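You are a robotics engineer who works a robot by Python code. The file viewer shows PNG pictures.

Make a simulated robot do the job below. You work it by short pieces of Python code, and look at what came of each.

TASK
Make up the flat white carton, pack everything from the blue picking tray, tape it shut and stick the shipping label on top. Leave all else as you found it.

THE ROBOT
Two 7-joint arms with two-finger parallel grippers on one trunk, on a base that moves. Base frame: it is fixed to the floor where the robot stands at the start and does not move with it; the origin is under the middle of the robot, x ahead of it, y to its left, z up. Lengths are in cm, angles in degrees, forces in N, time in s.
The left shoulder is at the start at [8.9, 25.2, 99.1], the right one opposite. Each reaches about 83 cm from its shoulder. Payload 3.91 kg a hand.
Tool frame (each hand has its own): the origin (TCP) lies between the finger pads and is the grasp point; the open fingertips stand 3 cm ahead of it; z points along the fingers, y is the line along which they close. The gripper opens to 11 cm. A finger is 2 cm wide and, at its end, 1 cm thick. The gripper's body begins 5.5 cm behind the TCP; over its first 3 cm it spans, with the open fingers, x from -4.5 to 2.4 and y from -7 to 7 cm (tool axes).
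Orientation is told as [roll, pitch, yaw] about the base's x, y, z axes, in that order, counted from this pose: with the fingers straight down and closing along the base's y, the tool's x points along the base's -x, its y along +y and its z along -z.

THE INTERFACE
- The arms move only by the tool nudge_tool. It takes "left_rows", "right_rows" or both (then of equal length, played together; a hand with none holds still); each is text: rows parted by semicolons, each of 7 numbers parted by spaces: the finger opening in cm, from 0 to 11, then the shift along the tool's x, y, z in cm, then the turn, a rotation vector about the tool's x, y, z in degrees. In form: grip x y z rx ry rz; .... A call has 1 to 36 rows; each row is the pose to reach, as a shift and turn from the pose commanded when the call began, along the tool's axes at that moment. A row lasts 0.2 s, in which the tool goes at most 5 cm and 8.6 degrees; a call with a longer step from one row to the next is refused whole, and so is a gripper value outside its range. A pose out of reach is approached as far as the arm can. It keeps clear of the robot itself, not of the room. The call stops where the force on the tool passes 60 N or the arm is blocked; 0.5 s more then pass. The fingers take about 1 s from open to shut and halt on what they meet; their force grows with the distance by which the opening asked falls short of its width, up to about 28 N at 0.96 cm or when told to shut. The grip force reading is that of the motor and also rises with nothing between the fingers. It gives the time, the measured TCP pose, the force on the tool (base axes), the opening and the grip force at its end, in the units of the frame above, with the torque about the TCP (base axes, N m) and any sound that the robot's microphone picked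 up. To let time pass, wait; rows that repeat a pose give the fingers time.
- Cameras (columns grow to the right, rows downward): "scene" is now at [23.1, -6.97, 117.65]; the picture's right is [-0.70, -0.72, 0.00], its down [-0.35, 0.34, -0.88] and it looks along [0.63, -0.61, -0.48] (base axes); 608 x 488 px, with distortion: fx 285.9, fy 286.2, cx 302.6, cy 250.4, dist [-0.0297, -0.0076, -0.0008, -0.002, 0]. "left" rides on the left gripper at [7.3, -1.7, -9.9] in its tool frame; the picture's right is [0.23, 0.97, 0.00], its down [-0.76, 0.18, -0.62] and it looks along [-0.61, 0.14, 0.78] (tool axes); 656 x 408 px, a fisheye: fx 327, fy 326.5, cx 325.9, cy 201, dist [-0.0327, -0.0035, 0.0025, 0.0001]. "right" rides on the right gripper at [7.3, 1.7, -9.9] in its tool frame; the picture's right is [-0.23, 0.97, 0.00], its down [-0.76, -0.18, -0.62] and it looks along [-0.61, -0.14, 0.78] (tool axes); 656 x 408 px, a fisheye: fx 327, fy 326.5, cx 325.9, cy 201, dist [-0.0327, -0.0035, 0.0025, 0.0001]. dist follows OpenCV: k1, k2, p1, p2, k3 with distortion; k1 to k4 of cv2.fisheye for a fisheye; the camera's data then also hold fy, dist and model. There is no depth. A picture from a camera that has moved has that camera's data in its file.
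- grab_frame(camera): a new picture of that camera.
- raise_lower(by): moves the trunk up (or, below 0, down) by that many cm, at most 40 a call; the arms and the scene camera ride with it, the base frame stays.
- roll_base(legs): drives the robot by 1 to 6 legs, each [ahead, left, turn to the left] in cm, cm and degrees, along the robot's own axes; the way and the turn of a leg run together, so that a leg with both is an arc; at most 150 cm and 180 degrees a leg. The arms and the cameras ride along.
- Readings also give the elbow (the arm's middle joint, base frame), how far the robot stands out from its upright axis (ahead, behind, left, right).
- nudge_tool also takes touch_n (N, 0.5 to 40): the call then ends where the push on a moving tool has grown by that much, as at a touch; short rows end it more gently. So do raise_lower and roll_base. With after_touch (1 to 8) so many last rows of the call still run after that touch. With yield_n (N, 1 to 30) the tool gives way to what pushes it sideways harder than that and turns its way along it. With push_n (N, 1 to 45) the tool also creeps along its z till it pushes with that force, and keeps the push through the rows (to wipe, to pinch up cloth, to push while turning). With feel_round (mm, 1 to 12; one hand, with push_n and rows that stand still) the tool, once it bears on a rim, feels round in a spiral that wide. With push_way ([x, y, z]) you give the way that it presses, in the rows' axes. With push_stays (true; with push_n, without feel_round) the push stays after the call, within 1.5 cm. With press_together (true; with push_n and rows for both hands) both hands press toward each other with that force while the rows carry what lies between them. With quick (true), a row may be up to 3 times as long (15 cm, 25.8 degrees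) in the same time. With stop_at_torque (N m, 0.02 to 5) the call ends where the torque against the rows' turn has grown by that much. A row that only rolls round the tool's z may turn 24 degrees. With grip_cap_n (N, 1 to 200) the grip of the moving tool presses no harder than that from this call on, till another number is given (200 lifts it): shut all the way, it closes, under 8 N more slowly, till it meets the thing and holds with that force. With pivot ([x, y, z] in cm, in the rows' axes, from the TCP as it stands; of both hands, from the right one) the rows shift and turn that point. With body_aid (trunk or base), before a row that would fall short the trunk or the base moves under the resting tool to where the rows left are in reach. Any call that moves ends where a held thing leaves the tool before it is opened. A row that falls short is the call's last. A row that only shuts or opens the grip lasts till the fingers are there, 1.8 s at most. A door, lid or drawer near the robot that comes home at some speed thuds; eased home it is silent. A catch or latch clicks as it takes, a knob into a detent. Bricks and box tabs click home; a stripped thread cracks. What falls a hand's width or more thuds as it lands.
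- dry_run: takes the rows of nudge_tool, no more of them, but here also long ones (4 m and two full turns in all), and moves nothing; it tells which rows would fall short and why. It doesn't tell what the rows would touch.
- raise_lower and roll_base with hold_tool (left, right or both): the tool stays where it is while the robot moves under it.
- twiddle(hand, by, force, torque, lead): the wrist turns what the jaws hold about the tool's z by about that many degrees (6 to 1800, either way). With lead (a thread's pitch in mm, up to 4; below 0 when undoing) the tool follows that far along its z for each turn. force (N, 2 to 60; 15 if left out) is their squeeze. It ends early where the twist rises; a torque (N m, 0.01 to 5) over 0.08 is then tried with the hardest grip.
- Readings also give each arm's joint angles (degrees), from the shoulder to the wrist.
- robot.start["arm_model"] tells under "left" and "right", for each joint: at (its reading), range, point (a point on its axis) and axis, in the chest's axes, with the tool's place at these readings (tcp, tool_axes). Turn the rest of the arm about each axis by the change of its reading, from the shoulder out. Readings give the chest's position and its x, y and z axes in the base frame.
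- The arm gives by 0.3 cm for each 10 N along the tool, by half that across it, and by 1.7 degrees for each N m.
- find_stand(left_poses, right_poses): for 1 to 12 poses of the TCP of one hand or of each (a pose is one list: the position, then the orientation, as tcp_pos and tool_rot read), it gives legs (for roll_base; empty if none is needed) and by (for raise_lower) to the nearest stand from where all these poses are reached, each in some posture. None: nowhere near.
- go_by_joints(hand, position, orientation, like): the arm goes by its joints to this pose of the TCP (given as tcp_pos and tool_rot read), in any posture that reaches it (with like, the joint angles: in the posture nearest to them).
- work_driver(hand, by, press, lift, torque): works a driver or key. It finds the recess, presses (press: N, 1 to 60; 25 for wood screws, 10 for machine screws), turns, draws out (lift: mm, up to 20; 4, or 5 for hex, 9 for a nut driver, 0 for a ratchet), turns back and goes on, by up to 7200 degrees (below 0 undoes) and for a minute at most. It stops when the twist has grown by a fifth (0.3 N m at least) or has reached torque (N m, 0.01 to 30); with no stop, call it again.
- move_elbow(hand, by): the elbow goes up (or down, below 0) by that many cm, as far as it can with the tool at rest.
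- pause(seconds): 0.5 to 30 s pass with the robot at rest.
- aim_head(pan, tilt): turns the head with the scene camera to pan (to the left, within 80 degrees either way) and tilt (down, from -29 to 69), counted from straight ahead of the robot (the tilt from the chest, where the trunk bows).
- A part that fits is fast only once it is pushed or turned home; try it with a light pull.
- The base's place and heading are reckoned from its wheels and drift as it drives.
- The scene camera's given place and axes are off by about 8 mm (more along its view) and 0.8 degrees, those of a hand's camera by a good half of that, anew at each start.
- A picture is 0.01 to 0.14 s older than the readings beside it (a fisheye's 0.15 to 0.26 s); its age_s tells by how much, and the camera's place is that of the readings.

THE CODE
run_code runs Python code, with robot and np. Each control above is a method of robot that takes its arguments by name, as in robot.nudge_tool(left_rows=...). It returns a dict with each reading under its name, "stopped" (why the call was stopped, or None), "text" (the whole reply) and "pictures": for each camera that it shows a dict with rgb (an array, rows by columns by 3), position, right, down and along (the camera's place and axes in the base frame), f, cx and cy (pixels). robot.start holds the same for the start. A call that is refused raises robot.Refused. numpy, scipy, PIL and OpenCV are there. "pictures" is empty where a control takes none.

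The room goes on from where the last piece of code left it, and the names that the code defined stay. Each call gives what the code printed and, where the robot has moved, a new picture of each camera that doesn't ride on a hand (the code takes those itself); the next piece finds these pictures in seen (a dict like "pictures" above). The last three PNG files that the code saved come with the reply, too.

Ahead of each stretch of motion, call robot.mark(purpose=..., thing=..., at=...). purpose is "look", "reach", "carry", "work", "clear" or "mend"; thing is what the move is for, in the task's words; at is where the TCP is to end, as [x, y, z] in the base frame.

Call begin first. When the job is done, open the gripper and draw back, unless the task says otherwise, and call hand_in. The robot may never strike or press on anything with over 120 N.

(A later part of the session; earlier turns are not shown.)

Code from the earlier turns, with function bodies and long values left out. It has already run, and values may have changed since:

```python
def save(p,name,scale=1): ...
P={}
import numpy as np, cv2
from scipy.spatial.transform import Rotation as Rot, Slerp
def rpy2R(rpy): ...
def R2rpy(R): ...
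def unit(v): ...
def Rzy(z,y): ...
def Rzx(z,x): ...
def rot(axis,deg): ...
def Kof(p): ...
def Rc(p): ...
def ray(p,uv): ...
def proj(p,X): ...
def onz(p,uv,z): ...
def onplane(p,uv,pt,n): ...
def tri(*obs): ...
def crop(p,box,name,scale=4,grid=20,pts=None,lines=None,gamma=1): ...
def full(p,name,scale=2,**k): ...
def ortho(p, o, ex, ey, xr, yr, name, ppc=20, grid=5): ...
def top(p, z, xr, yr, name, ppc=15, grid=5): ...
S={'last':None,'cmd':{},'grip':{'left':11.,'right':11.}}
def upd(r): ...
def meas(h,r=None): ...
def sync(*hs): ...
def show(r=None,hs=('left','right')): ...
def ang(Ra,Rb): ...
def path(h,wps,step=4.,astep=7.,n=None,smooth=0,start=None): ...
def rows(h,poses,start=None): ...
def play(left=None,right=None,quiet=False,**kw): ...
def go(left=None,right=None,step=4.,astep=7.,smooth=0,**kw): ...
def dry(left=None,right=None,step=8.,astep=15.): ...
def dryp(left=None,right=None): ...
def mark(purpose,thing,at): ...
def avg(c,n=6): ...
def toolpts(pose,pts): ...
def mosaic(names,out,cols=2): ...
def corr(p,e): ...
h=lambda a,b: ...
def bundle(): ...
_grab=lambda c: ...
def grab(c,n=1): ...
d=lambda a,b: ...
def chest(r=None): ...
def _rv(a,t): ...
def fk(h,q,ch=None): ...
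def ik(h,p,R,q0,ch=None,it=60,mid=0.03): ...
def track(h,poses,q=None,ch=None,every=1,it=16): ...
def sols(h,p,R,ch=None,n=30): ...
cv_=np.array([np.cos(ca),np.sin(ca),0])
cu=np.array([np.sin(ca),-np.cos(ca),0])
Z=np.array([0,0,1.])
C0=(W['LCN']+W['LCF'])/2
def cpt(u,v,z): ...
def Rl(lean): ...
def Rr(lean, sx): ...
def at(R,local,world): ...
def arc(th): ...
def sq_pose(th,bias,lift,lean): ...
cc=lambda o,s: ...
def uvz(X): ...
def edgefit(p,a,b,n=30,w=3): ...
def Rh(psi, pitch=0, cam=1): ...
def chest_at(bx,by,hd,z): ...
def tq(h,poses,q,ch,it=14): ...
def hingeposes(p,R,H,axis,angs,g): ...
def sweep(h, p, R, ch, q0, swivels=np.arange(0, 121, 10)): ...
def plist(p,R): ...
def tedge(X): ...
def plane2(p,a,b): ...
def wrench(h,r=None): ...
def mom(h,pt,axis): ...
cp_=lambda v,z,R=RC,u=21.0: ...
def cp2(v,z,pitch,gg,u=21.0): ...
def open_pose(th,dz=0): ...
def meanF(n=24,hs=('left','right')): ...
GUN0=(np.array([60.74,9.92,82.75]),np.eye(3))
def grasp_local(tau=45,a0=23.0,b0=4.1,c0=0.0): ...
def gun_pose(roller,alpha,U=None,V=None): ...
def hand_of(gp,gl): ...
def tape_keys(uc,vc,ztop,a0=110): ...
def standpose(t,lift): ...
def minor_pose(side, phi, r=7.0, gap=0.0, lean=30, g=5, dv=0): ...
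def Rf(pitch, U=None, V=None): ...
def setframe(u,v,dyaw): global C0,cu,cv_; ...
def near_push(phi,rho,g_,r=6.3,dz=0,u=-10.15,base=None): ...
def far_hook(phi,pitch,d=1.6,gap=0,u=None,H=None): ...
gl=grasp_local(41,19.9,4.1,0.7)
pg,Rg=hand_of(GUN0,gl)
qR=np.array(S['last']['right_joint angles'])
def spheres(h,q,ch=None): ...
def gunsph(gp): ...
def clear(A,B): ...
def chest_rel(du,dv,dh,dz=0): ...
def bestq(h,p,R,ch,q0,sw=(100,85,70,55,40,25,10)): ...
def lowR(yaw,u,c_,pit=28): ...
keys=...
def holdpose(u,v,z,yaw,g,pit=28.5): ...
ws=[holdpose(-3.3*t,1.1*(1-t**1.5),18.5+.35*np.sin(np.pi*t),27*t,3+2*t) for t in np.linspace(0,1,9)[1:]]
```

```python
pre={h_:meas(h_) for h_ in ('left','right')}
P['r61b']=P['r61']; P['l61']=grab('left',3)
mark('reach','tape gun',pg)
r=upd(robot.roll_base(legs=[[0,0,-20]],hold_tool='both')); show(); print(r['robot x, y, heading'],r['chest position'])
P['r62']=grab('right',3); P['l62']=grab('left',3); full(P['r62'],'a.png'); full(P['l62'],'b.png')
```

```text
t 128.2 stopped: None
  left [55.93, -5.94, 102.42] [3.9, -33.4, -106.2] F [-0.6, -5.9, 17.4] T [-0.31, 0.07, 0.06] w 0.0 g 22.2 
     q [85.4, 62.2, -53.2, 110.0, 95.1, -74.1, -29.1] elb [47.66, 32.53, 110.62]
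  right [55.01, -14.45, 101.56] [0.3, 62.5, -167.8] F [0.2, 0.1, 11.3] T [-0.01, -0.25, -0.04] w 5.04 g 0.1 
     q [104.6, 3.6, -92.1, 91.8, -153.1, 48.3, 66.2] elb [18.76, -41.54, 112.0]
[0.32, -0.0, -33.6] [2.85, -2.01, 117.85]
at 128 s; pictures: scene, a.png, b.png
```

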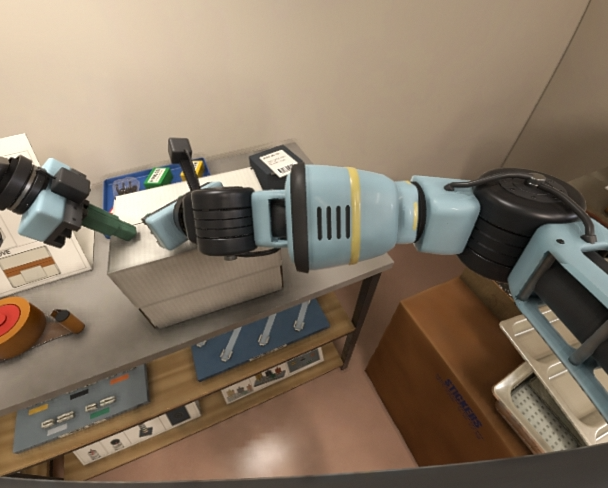

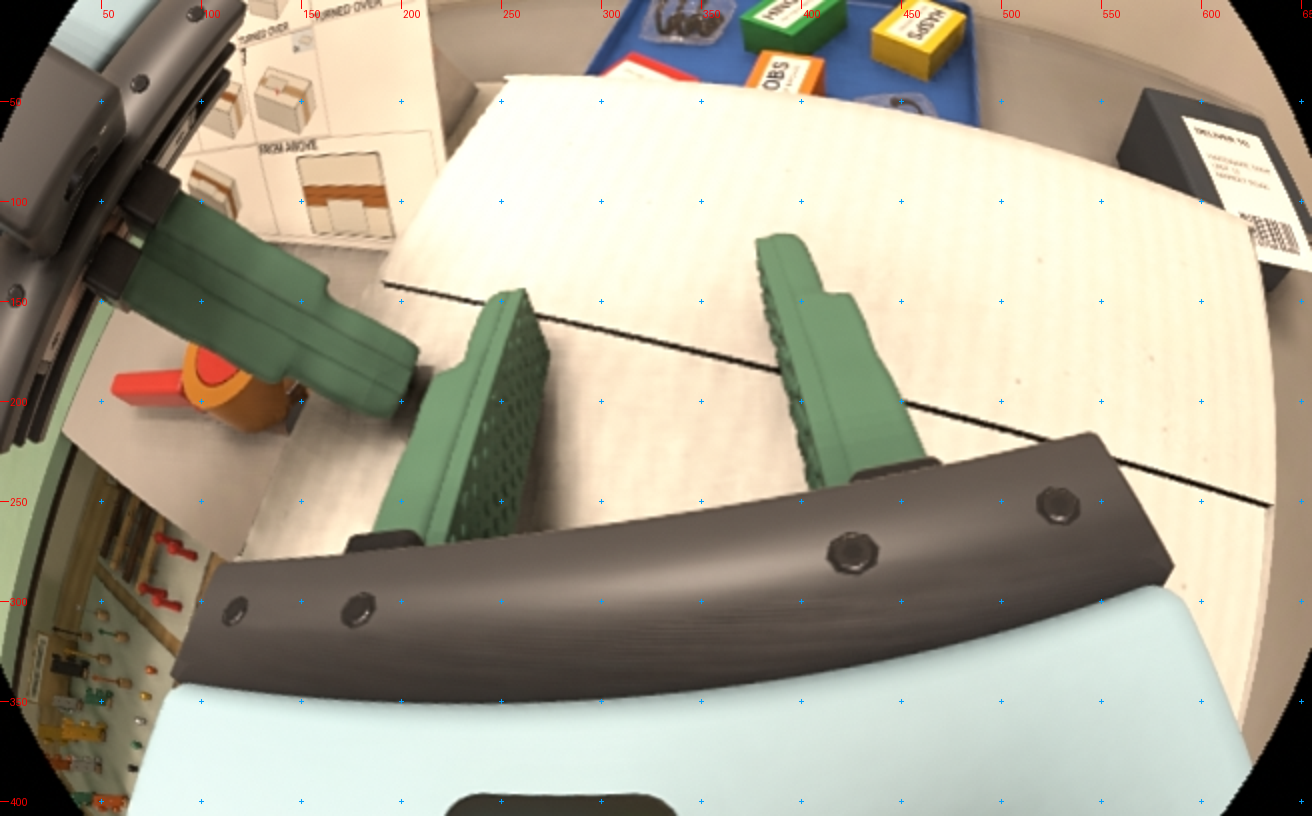

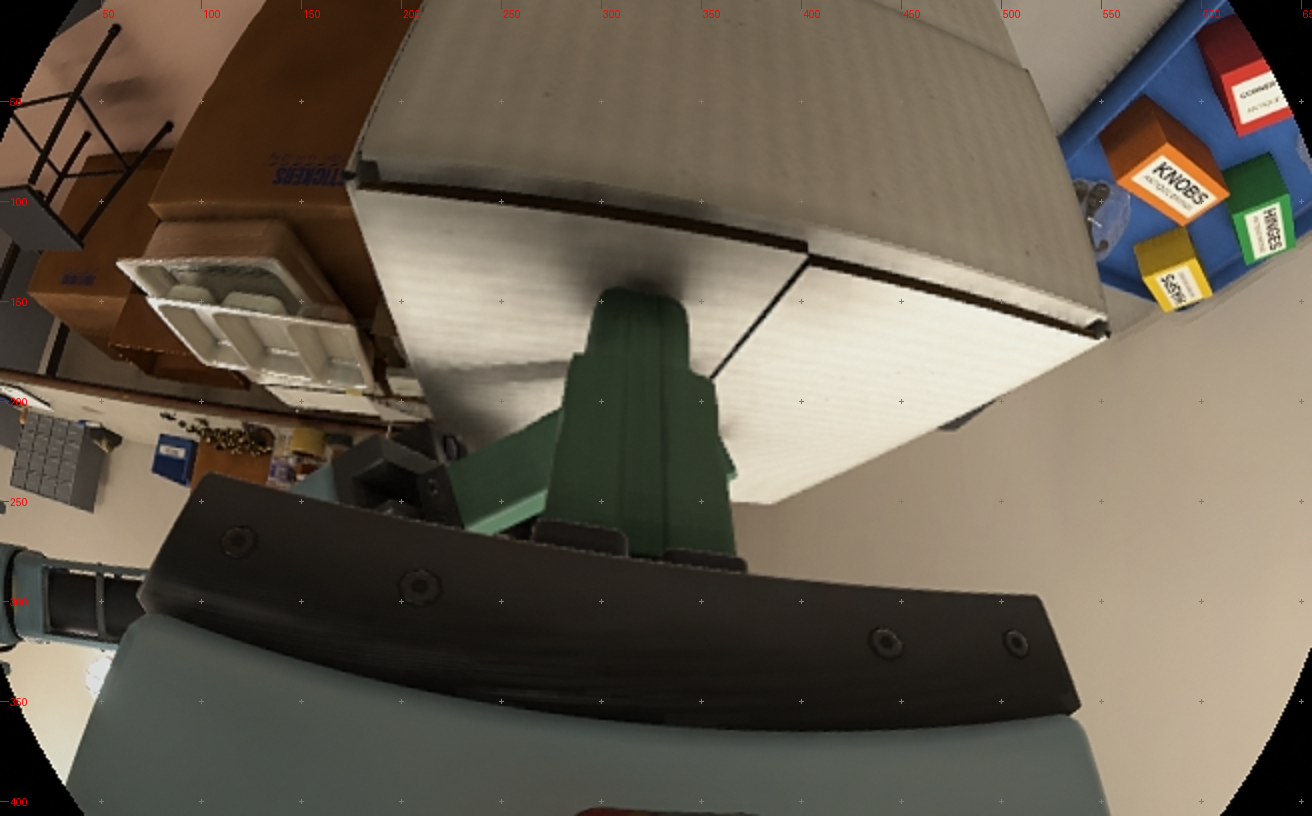

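```python
def reframe(dyaw,p_old,p_new):
    """the world as seen in the base frame turned by dyaw, p_old now reads p_new"""
    global C0,cu,cv_,GUN0,WORLD
    Rz=rot(Z,dyaw); t=np.array(p_new)-Rz@np.array(p_old); t[2]=0
    C0=Rz@C0+t; cu=Rz@cu; cv_=Rz@cv_; GUN0=(Rz@GUN0[0]+t,Rz@GUN0[1]); WORLD=(Rz@WORLD[0],Rz@WORLD[1]+t)
WORLD=(np.eye(3),np.zeros(3))
reframe(0.5,pre['left'][0],meas('left')[0])
for h_ in ('left','right'): S['cmd'][h_]=(S['cmd'][h_][0]+[0.14,0.64,0],rot(Z,.65)@S['cmd'][h_][1])
pg,Rg=hand_of(GUN0,gl); print(C0,GUN0[0],pg)
mark('work','carton bottom flaps',meas('right')[0])
r=upd(robot.move_elbow(hand='right',by=-15)); show()
print(uvz(toolpts(meas('right'),[[-1,3,3]])[0]),uvz(toolpts(meas('right'),[[-1,-3,3]])[0]))
ch=chest(); qL=np.array(r['left_joint angles']); qR=np.array(r['right_joint angles'])
```

```text
[ 56.27 -17.59  79.95] [60.68 10.37 82.75] [64.6  30.31 83.45]
t 129.7 stopped: None
  left [56.1, -5.96, 102.49] [4.1, -33.7, -106.3] F [0.4, -1.0, 4.4] T [-0.05, 0.0, -0.03] w 0.0 g 21.1 
     q [85.5, 62.3, -53.0, 110.1, 95.1, -74.0, -29.1] elb [47.71, 32.3, 110.53]
  right [55.05, -14.36, 101.78] [0.5, 62.9, -167.5] F [-0.9, 0.1, 3.3] T [-0.04, -0.05, -0.02] w 5.04 g 0.0 
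     q [72.6, -5.8, -56.2, 92.1, -163.0, 62.4, 25.4] elb [15.62, -33.53, 96.81]
[-1.14  1.32 19.59] [-6.48 -1.41 19.56]
at 130 s; pictures: scene
```

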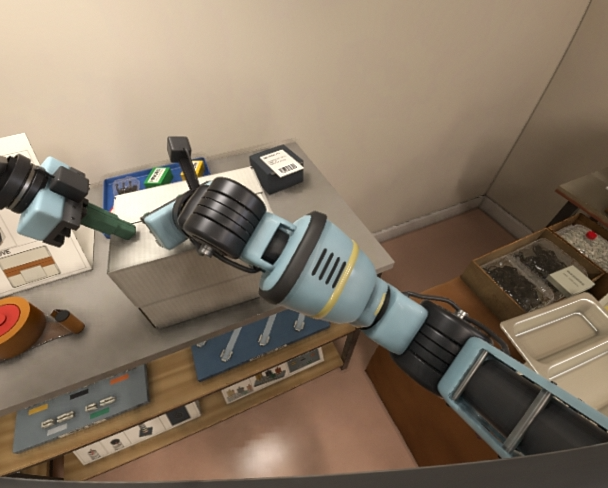

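```python
S['cmd']['right']=(np.array([55.01,-14.45,101.56]),rpy2R([0.3,62.5,-167.8])); S['cmd']['left']=(np.array([55.93,-5.94,102.42]),rpy2R([3.9,-33.4,-106.2]))
p0,R0l=S['cmd']['left']
pre_g=pg-9*Rg[:,2]+[0,0,2]
wl=[(p0+[0,1,3.5],R0l,0),([55,9,107],rot(Z,60)@Rr(15,-1),1.5),([59,27,103],rot(Z,135)@Rr(-10,-1),4),(pre_g,Rg,5.5)]
PL=path('left',wl,step=4.2,astep=7.5,smooth=2); print(len(PL))
q=track('left',PL,every=3)
k=len(PL)//2
dryp(left=PL[:k+6])
for w in PL[::3]: print(uvz(toolpts(w,[[8,-1.7,-11]])[0]).round(0),toolpts(w,[[8,-1.7,-11]])[0].round(0))
```

```text
29
0 [ 55.9  -4.6 104.7] [ 88.  64. -53. 111.  98. -76. -28.] elb [ 47.  34. 112.] wr [ 57.   6. 121.] 
3 [ 55.6   0.2 106.3] [ 94.  72. -56. 119.  94. -79.  -4.] elb [ 46.  37. 115.] wr [ 54.   9. 123.] 
6 [ 55.3   5.2 106.7] [ 98.  78. -59. 124.  91. -86.  18.] elb [ 44.  40. 116.] wr [ 52.  11. 125.] 
9 [ 55.3  10.2 106.7] [102.  83. -62. 125.  91. -93.  35.] elb [ 42.  41. 117.] wr [ 52.  13. 125.] 
12 [ 56.4  15.3 105.6] [101.  88. -64. 120.  95. -95.  47.] elb [ 40.  43. 118.] wr [ 55.  17. 124.] 
15 [ 57.5  20.4 104.5] [ 96.  92. -62. 113.  98. -97.  58.] elb [ 38.  45. 118.] wr [ 58.  22. 123.] 
18 [ 58.7  25.4 103.3] [ 89.  95. -59. 105. 102. -98.  68.] elb [ 37.  46. 119.] wr [ 61.  27. 122.] 
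21 [ 60.3  29.1 100.5] [ 80.  99. -60.  94. 112. -90.  73.] elb [ 36.  47. 120.] wr [ 64.  34. 119.] 
24 [62.1 32.2 97. ] [ 78. 100. -68.  83. 125. -80.  75.] elb [ 35.  47. 120.] wr [ 65.  41. 114.] 
27 [63.9 35.2 93.4] [ 82.  98. -82.  72. 142. -73.  76.] elb [ 36.  47. 118.] wr [ 65.  47. 108.] 
28 [64.6 36.2 92.2] [ 84.  97. -87.  68. 148. -72.  76.] elb [ 36.  46. 118.] wr [ 64.  49. 107.] 
20 of 20 rows: every row is in reach
[-25.  -6.  29.] [ 57.   8. 109.]
[-28. -12.  33.] [ 52.  12. 112.]
[-29. -16.  34.] [ 48.  14. 114.]
[-30. -18.  36.] [ 46.  16. 116.]
[-31. -18.  36.] [ 47.  17. 116.]
[-34. -16.  36.] [ 50.  19. 116.]
[-37. -13.  35.] [ 53.  22. 115.]
[-42. -10.  33.] [ 58.  25. 113.]
[-47.  -7.  31.] [ 62.  30. 111.]
[-54.  -5.  27.] [ 65.  35. 107.]
at 130 s; pictures: scene
```

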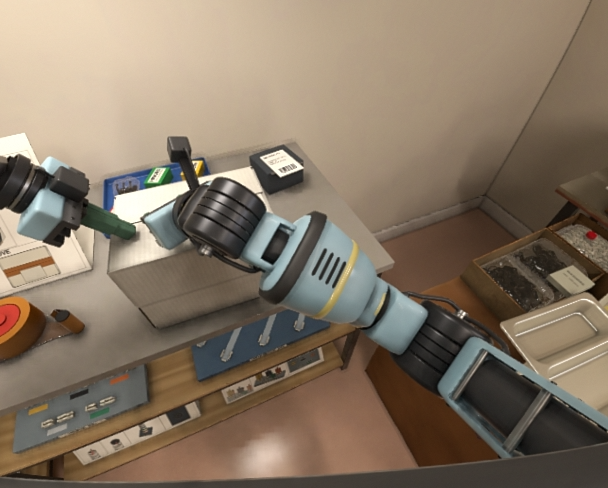

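```python
def rows(h,poses,start=None):
    p0,R0_=start or S['cmd'][h]; out=[]; prev=np.zeros(3)
    for p,R,g in poses:
        d=R0_.T@(p-p0); rv=np.degrees(Rot.from_matrix(R0_.T@R).as_rotvec()); n=np.linalg.norm(rv)
        if n>90:
            alt=rv*(n-360)/n
            if np.linalg.norm(alt-prev)<np.linalg.norm(rv-prev): rv=alt
        prev=rv
        out.append('%.2f %.3f %.3f %.3f %.3f %.3f %.3f'%(min(max(g,0),11),*d,*rv))
    return '; '.join(out)
print(play.__globals__ is globals())
print(rows('left',PL).replace('; ','\n')[-400:])
dryp(left=PL+[(pg,Rg,5.5)])
```

```text
True

4.35 30.181 -4.392 -17.955 -19.301 18.686 -148.729
4.51 31.784 -4.114 -17.577 -15.692 15.322 -155.601
4.68 33.388 -3.835 -17.200 -11.823 11.713 -162.324
4.84 34.991 -3.557 -16.822 -7.679 7.845 -168.877
5.01 36.594 -3.279 -16.444 -3.244 3.703 -175.239
5.17 38.197 -3.001 -16.067 1.502 -0.732 -181.380
5.34 39.800 -2.722 -15.689 6.577 -5.477 -187.271
5.50 41.404 -2.444 -15.311 12.005 -10.555 -192.873
30 of 30 rows: every row is in reach
at 130 s; pictures: scene
```

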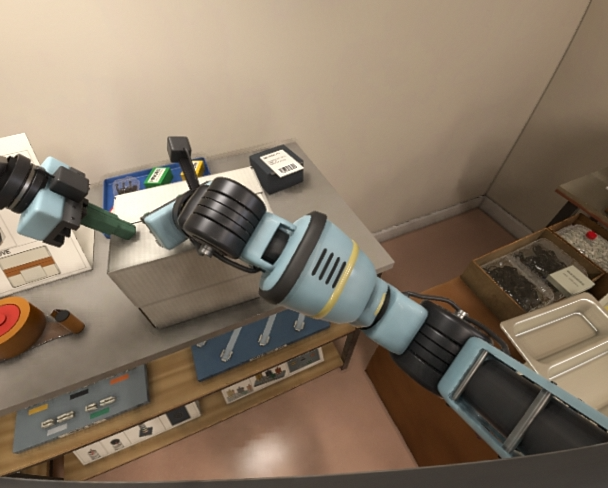

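```python
PL=path('left',wl,step=4.2,astep=6.8,smooth=2); print(len(PL))
pr,Rr_=S['cmd']['right']
PR=[(pr+[0,0,-.5],Rr_,5),(pr+[0,0,-.95],Rr_,5)]
mark('reach','tape gun',pre_g)
r=play(left=PL,right=PR)
print(uvz(toolpts(meas('right'),[[-1,3,3]])[0]),uvz(toolpts(meas('right'),[[-1,-3,3]])[0]))
P['l63']=grab('left',3); P['r63']=grab('right',3)
def gunlines(gp):
    L=[]; f=lambda b,a,c: gp[0]+gp[1]@[b,a,c]
    for c in (-1.7,1.3):
        for b in (3.0,5.2): L.append((f(b,16.7,c),f(b,29.7,c)))
    ts=np.radians(np.arange(0,361,20))
    for t0,t1 in zip(ts,ts[1:]):
        L.append((f(5.1+5.3*np.cos(t0),10.1+5.3*np.sin(t0),2.95),f(5.1+5.3*np.cos(t1),10.1+5.3*np.sin(t1),2.95)))
        for c in (-2.55,2.55): L.append((f(1.2*np.cos(t0),1.2*np.sin(t0),c),f(1.2*np.cos(t1),1.2*np.sin(t1),c)))
    L.append((f(2.42,1.17,-2.5),f(2.42,1.17,2.5)))
    return L
full(P['l63'],'a.png',lines=gunlines(GUN0)); full(P['r63'],'b.png')
```

```text
32
!! off right [0.09 0.15 1.  ] 1.7111032847215473
t 137.0 stopped: None
  left [64.62, 36.02, 92.17] [0.4, 40.9, 90.6] F [-0.6, 0.6, 0.3] T [-0.01, 0.04, -0.01] w 5.54 g 0.1 
     q [76.6, 97.2, -81.4, 68.1, 149.1, -71.3, 75.2] elb [36.36, 46.3, 118.43]
  right [55.1, -14.3, 101.61] [0.2, 64.2, -167.7] F [-0.7, 0.2, 15.3] T [0.08, -0.34, -0.02] w 5.04 g 0.0 
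     q [71.8, -5.5, -56.3, 92.2, -164.1, 60.7, 25.5] elb [15.19, -33.5, 96.38]
  > left joints allow a turn about the tool's z of: [250.0, -100.0]
  > right joints allow a turn about the tool's z of: [150.0, -290.0]
[-1.24  1.4  19.46] [-6.58 -1.34 19.45]
at 137 s; pictures: scene, a.png, b.png
```

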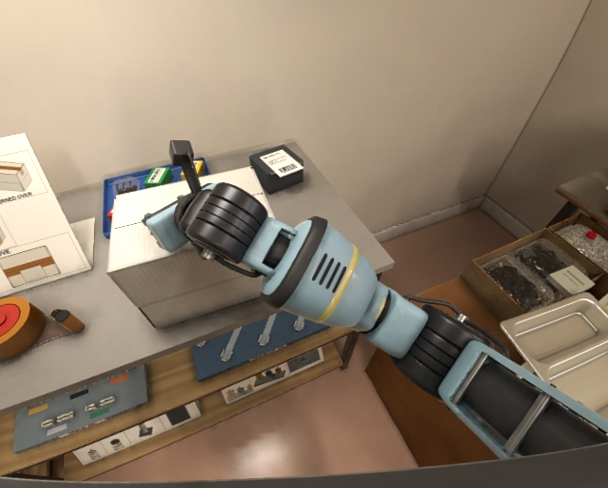

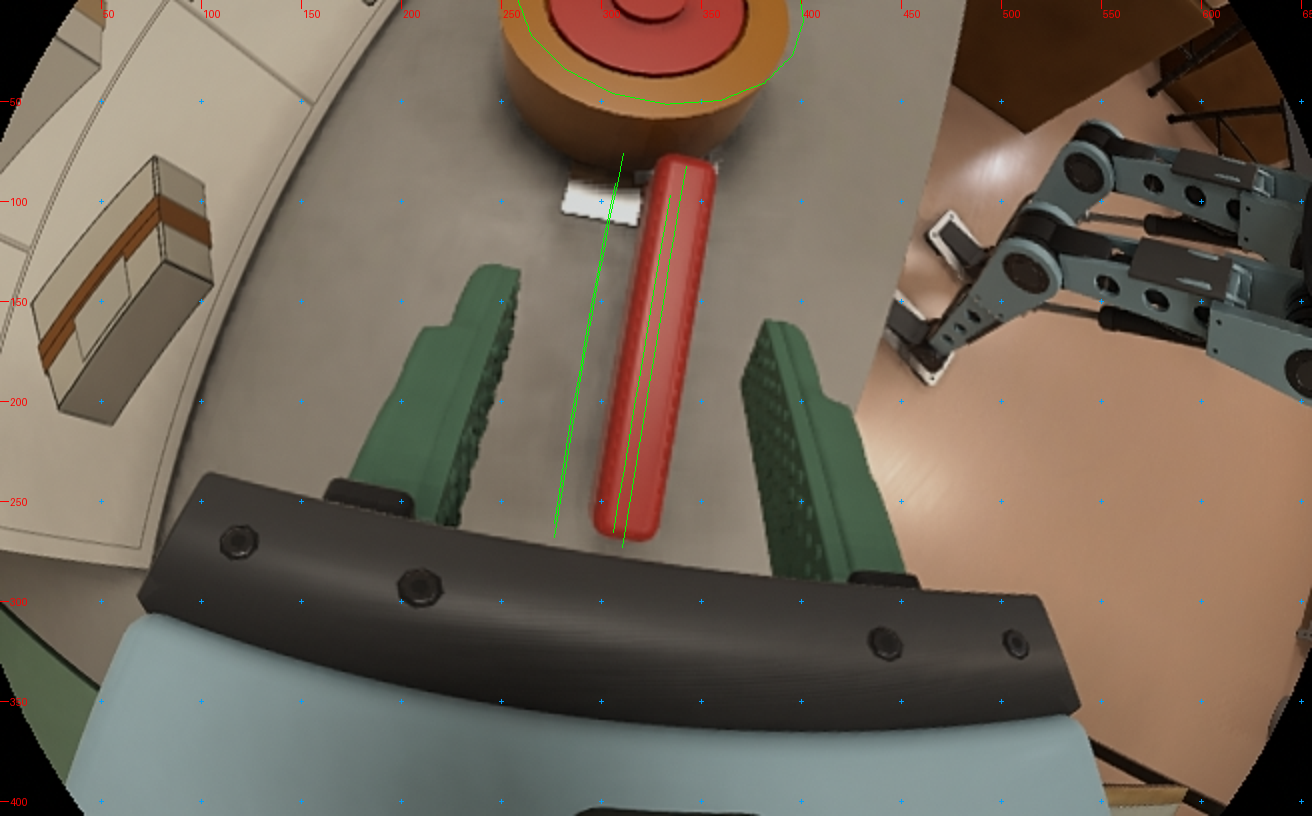

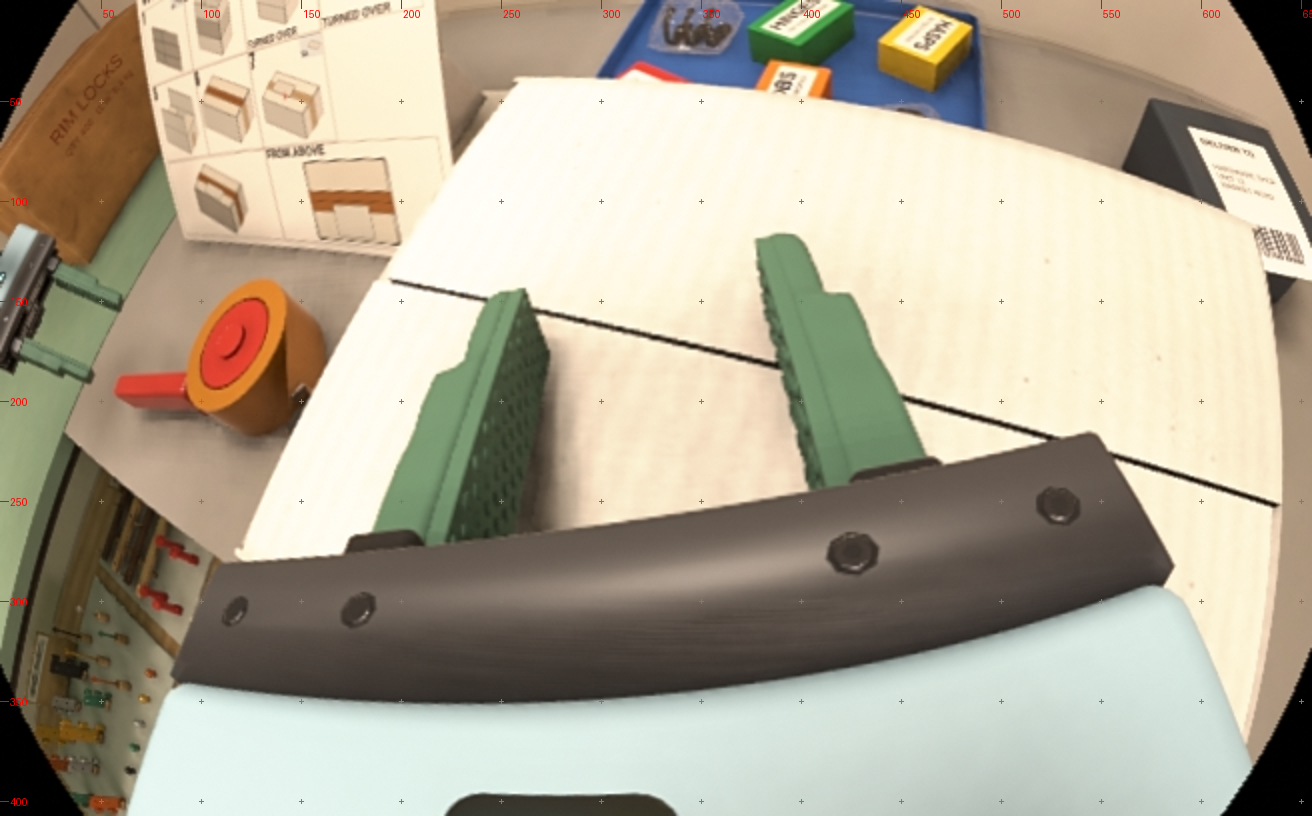

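```python
P['s63']=grab('scene',3)
crop(P['l63'],(240,0,410,290),'a.png',scale=4,grid=20)
crop(P['r63'],(40,125,170,235),'b.png',scale=8,grid=10,lines=gunlines(GUN0))
crop(P['s63'],(0,270,110,380),'c.png',scale=8,grid=10,lines=gunlines(GUN0))
for uv in ((329,77),(358,81),(296,265),(328,268)):
    print(uv,[onz(P['l63'],uv,z).round(2) for z in (83,84.05)])
print(list(P.keys()))
```

```text
(329, 77) [array([64.44, 26.4 , 83.  ]), array([64.53, 26.89, 84.05])]
(358, 81) [array([62.29, 26.17, 83.  ]), array([62.49, 26.68, 84.05])]
(296, 265) [array([64.35, 39.87, 83.  ]), array([64.44, 39.72, 84.05])]
(328, 268) [array([62.17, 39.74, 83.  ]), array([62.36, 39.59, 84.05])]
['s1', 's0', 'l0', 'r0', 's2', 'l2', 's3', 's4', 's5', 'l5', 'r5', 'l6', 'r6', 's6', 's7', 'r7', 'l7', 's8', 'l9', 's9', 'l10', 's10', 'l11', 's11', 'r11', 'l12', 's12', 'l13', 's13', 'l14', 's14', 'r14', 'l15', 'r15', 'l16', 'r16', 'l17', 's18', 'r18', 'l18', 's19', 'r19', 'l19', 's20', 's21', 'r21', 's22', 's23', 'r23', 's24', 'r24', 's25', 'r25', 'l25', 's26', 'r26', 'l26', 's27', 'r27', 'l27', 's28', 'r28', 'l28', 's29', 'r29', 'l29', 's30', 'r30', 'l30', 's31', 'r31', 'l31', 's32', 'r32', 'l32', 's33', 'r33', 'l33', 's34', 'r34', 's35', 'r35', 'l35', 's36', 'r36', 'l36', 's37', 'r37', 'l37', 's38', 'r38', 'l38', 's60', 'l60', 'r60', 'r61', 'r61b', 'l61', 'r62', 'l62', 'l63', 'r63', 's63']
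at 137 s; pictures: a.png, b.png, c.png
```

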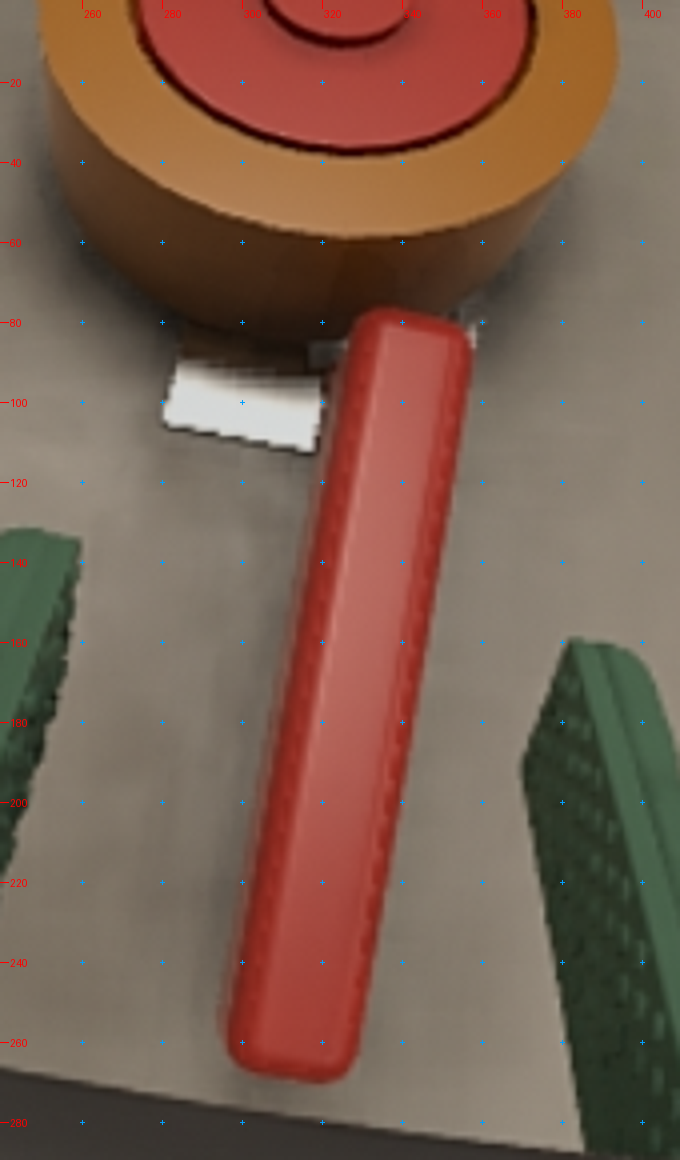

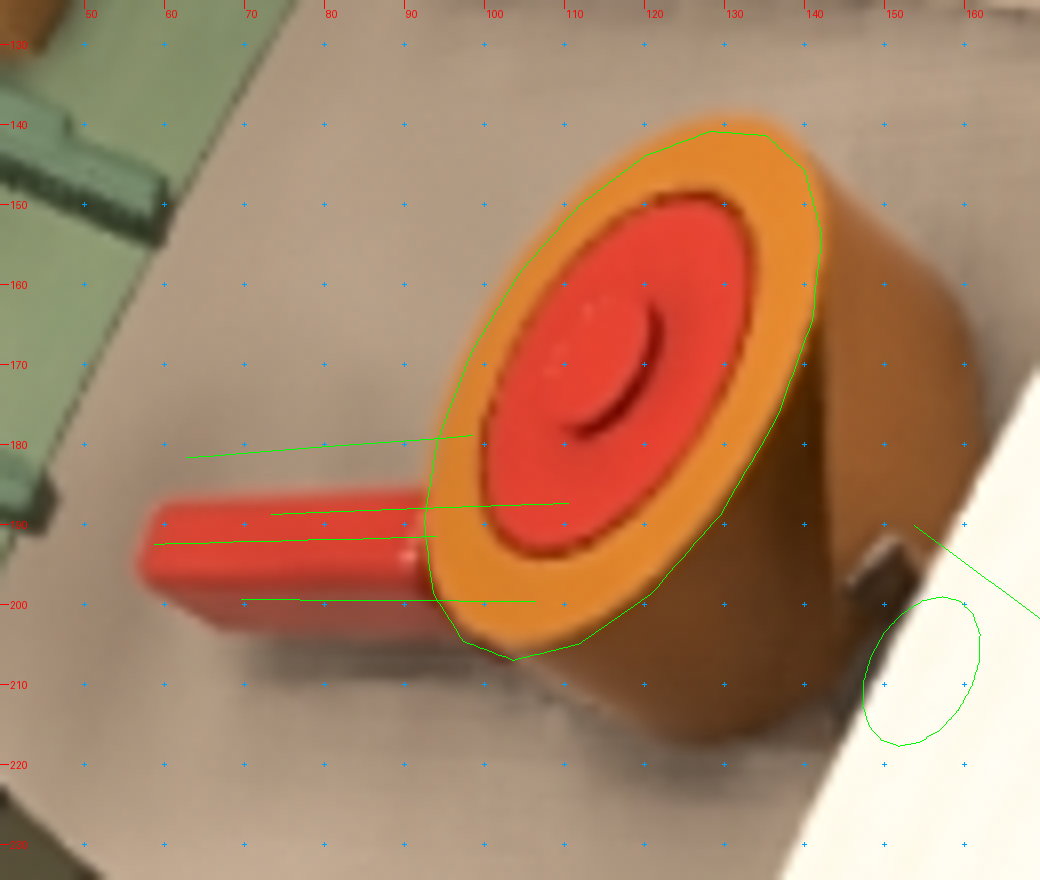

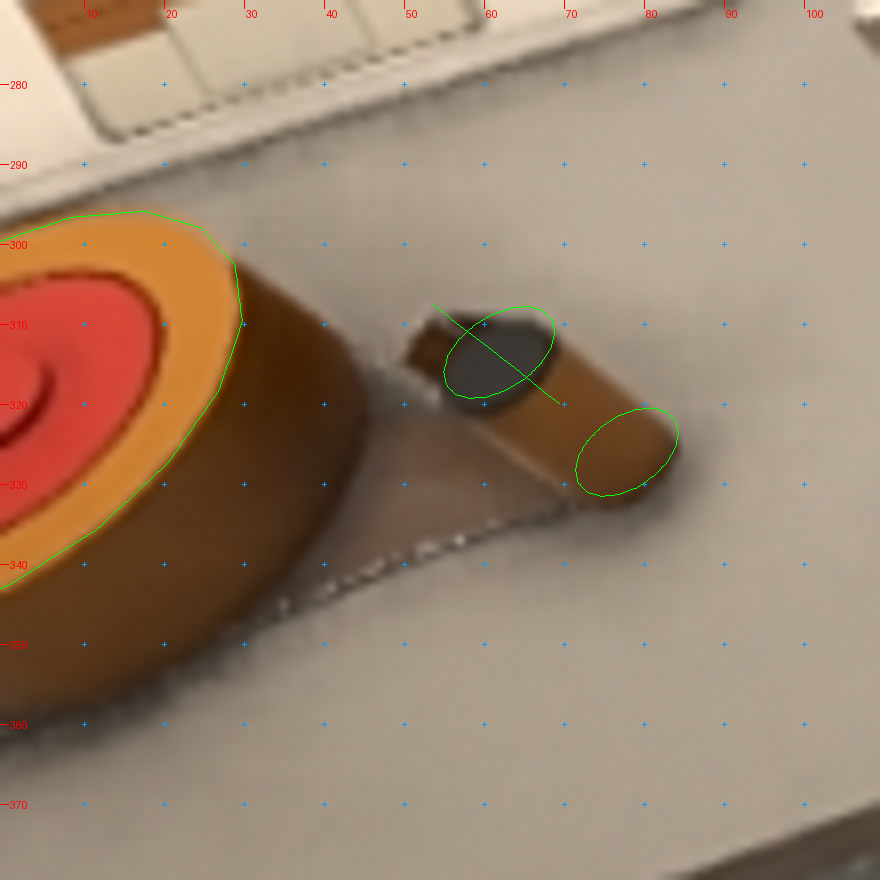

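```python
print(tri((P['l63'],(296.5,266)),(P['r63'],(59.5,187))))
print(tri((P['l63'],(327.5,269)),(P['r63'],(56,196.5))))
print('lower corner',onplane(P['r63'],(66,203.5),[62.35,0,0],[1,0,0]), 'upper',onplane(P['r63'],(56,196.8),[62.35,0,0],[1,0,0]))
print('knob',tri((P['l63'],(324,-3)),(P['r63'],(113.5,168))))
for uv in ((280,105.5),(318,112),(283,90),(358.5,78)): print('plate',onz(P['l63'],uv,80.2))
for uv in ((250.5,10),(394,12),(328,58.5)): print('roll',onz(P['l63'],uv,85.6))
# roller from scene + right
print('roller top',onz(P['s63'],(61.5,315.3),85.3),onz(P['s63'],(61.5,315.3),85.0))
```

```text
(array([64.38, 39.73, 84.51]), array([0.07, 0.07]))
(array([62.43, 39.6 , 84.58]), array([0.05, 0.05]))
lower corner [62.35 40.1  81.58] upper [62.35 39.7  84.53]
knob (array([66.25, 21.27, 85.87]), array([0.11, 0.11]))
plate [67.57 28.39 80.2 ]
plate [64.54 28.32 80.2 ]
plate [67.61 27.05 80.2 ]
plate [61.79 24.55 80.2 ]
roll [70.9  23.44 85.6 ]
roll [60.91 20.78 85.6 ]
roll [64.95 26.28 85.6 ]
roller top [60.31 10.5  85.3 ] [60.6  10.63 85.  ]
at 137 s; pictures: none, as the robot has not moved
```

```python
GUN0=(np.array([60.8,10.7,82.9]),np.eye(3)); gl=grasp_local(41,19.8,2.6,0.75); pg,Rg=hand_of(GUN0,gl); print(pg)
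mark('reach','tape gun',pg)
PL=path('left',[(pg-3.5*Rg[:,2],Rg,5.0),(pg,Rg,4.6)],step=2.6)
r=play(left=PL,touch_n=8)
P['l64']=grab('left',3); full(P['l64'],'a.png',lines=gunlines(GUN0))
```

```text
[63.4  30.5  83.65]
t 141.6 stopped: None
  left [63.55, 30.53, 83.41] [0.1, 41.0, 90.1] F [-0.3, 0.1, -0.6] T [0.02, 0.02, 0.02] w 4.56 g 0.1 
     q [71.4, 90.8, -86.9, 72.7, 154.3, -57.0, 70.7] elb [38.42, 44.62, 115.47]
  > left joints allow a turn about the tool's z of: [240.0, -100.0]
at 142 s; pictures: scene, a.png
```

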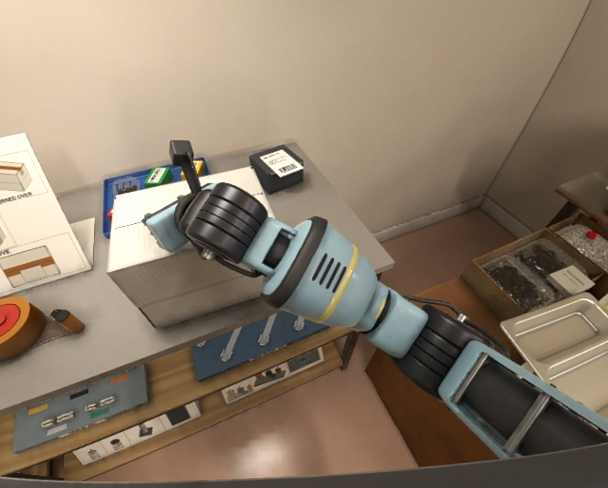

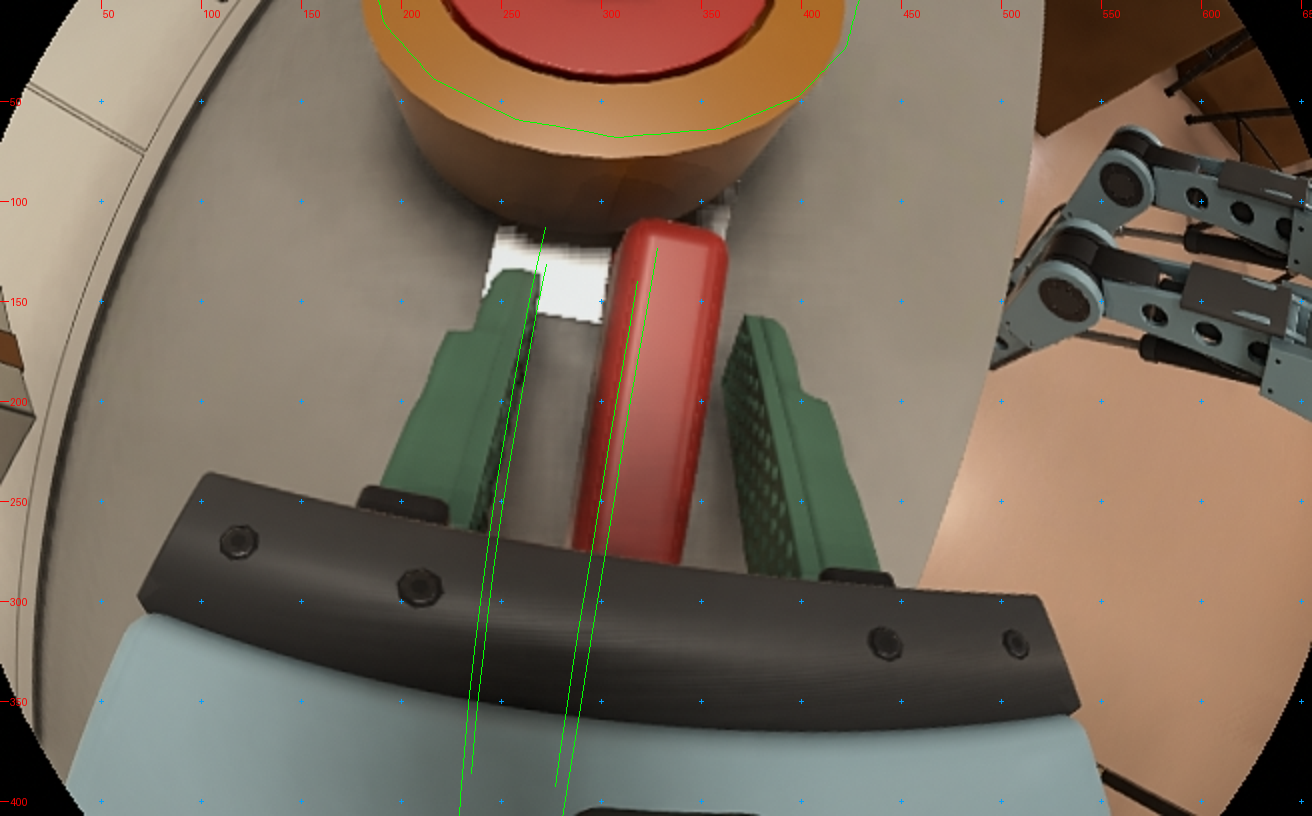

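```python
r=play(left=[(pg,Rg,0)],grip_cap_n=200)
P['l65']=grab('left',3); P['r65']=grab('right',3); P['s65']=grab('scene',3)
def gunlines(gp):
    L=[]; f=lambda b,a,c: gp[0]+gp[1]@[b,a,c]
    for c in (-1.4,1.6):
        for b in (1.5,3.7): L.append((f(b,16.3,c),f(b,29.2,c)))
    ts=np.radians(np.arange(0,361,20))
    for t0,t1 in zip(ts,ts[1:]):
        L.append((f(5.2+5.2*np.cos(t0),10.3+5.2*np.sin(t0),2.6),f(5.2+5.2*np.cos(t1),10.3+5.2*np.sin(t1),2.6)))
        for c in (-2.55,2.55): L.append((f(1.2*np.cos(t0),1.2*np.sin(t0),c),f(1.2*np.cos(t1),1.2*np.sin(t1),c)))
    L.append((f(2.42,1.17,-2.5),f(2.42,1.17,2.5)))
    return L
full(P['l65'],'a.png',lines=gunlines(GUN0)); crop(P['r65'],(40,125,170,235),'b.png',scale=8,grid=10,lines=gunlines(GUN0))
crop(P['s65'],(0,270,110,380),'c.png',scale=8,grid=10,lines=gunlines(GUN0))
```

```text
t 142.2 stopped: None
  left [63.53, 30.48, 83.46] [0.0, 41.0, 90.1] F [0.6, -0.3, 1.4] T [0.01, 0.06, -0.03] w 2.19 g 28.0 
     q [71.4, 90.9, -86.9, 72.9, 154.3, -56.8, 70.7] elb [38.39, 44.81, 115.67]
  > left_mean force: [0.31, -0.08, 0.6]
  > right_mean force: [0.11, 0.0, 15.35]
  > left joints allow a turn about the tool's z of: [240.0, -100.0]
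at 142 s; pictures: scene, a.png, b.png, c.png
```

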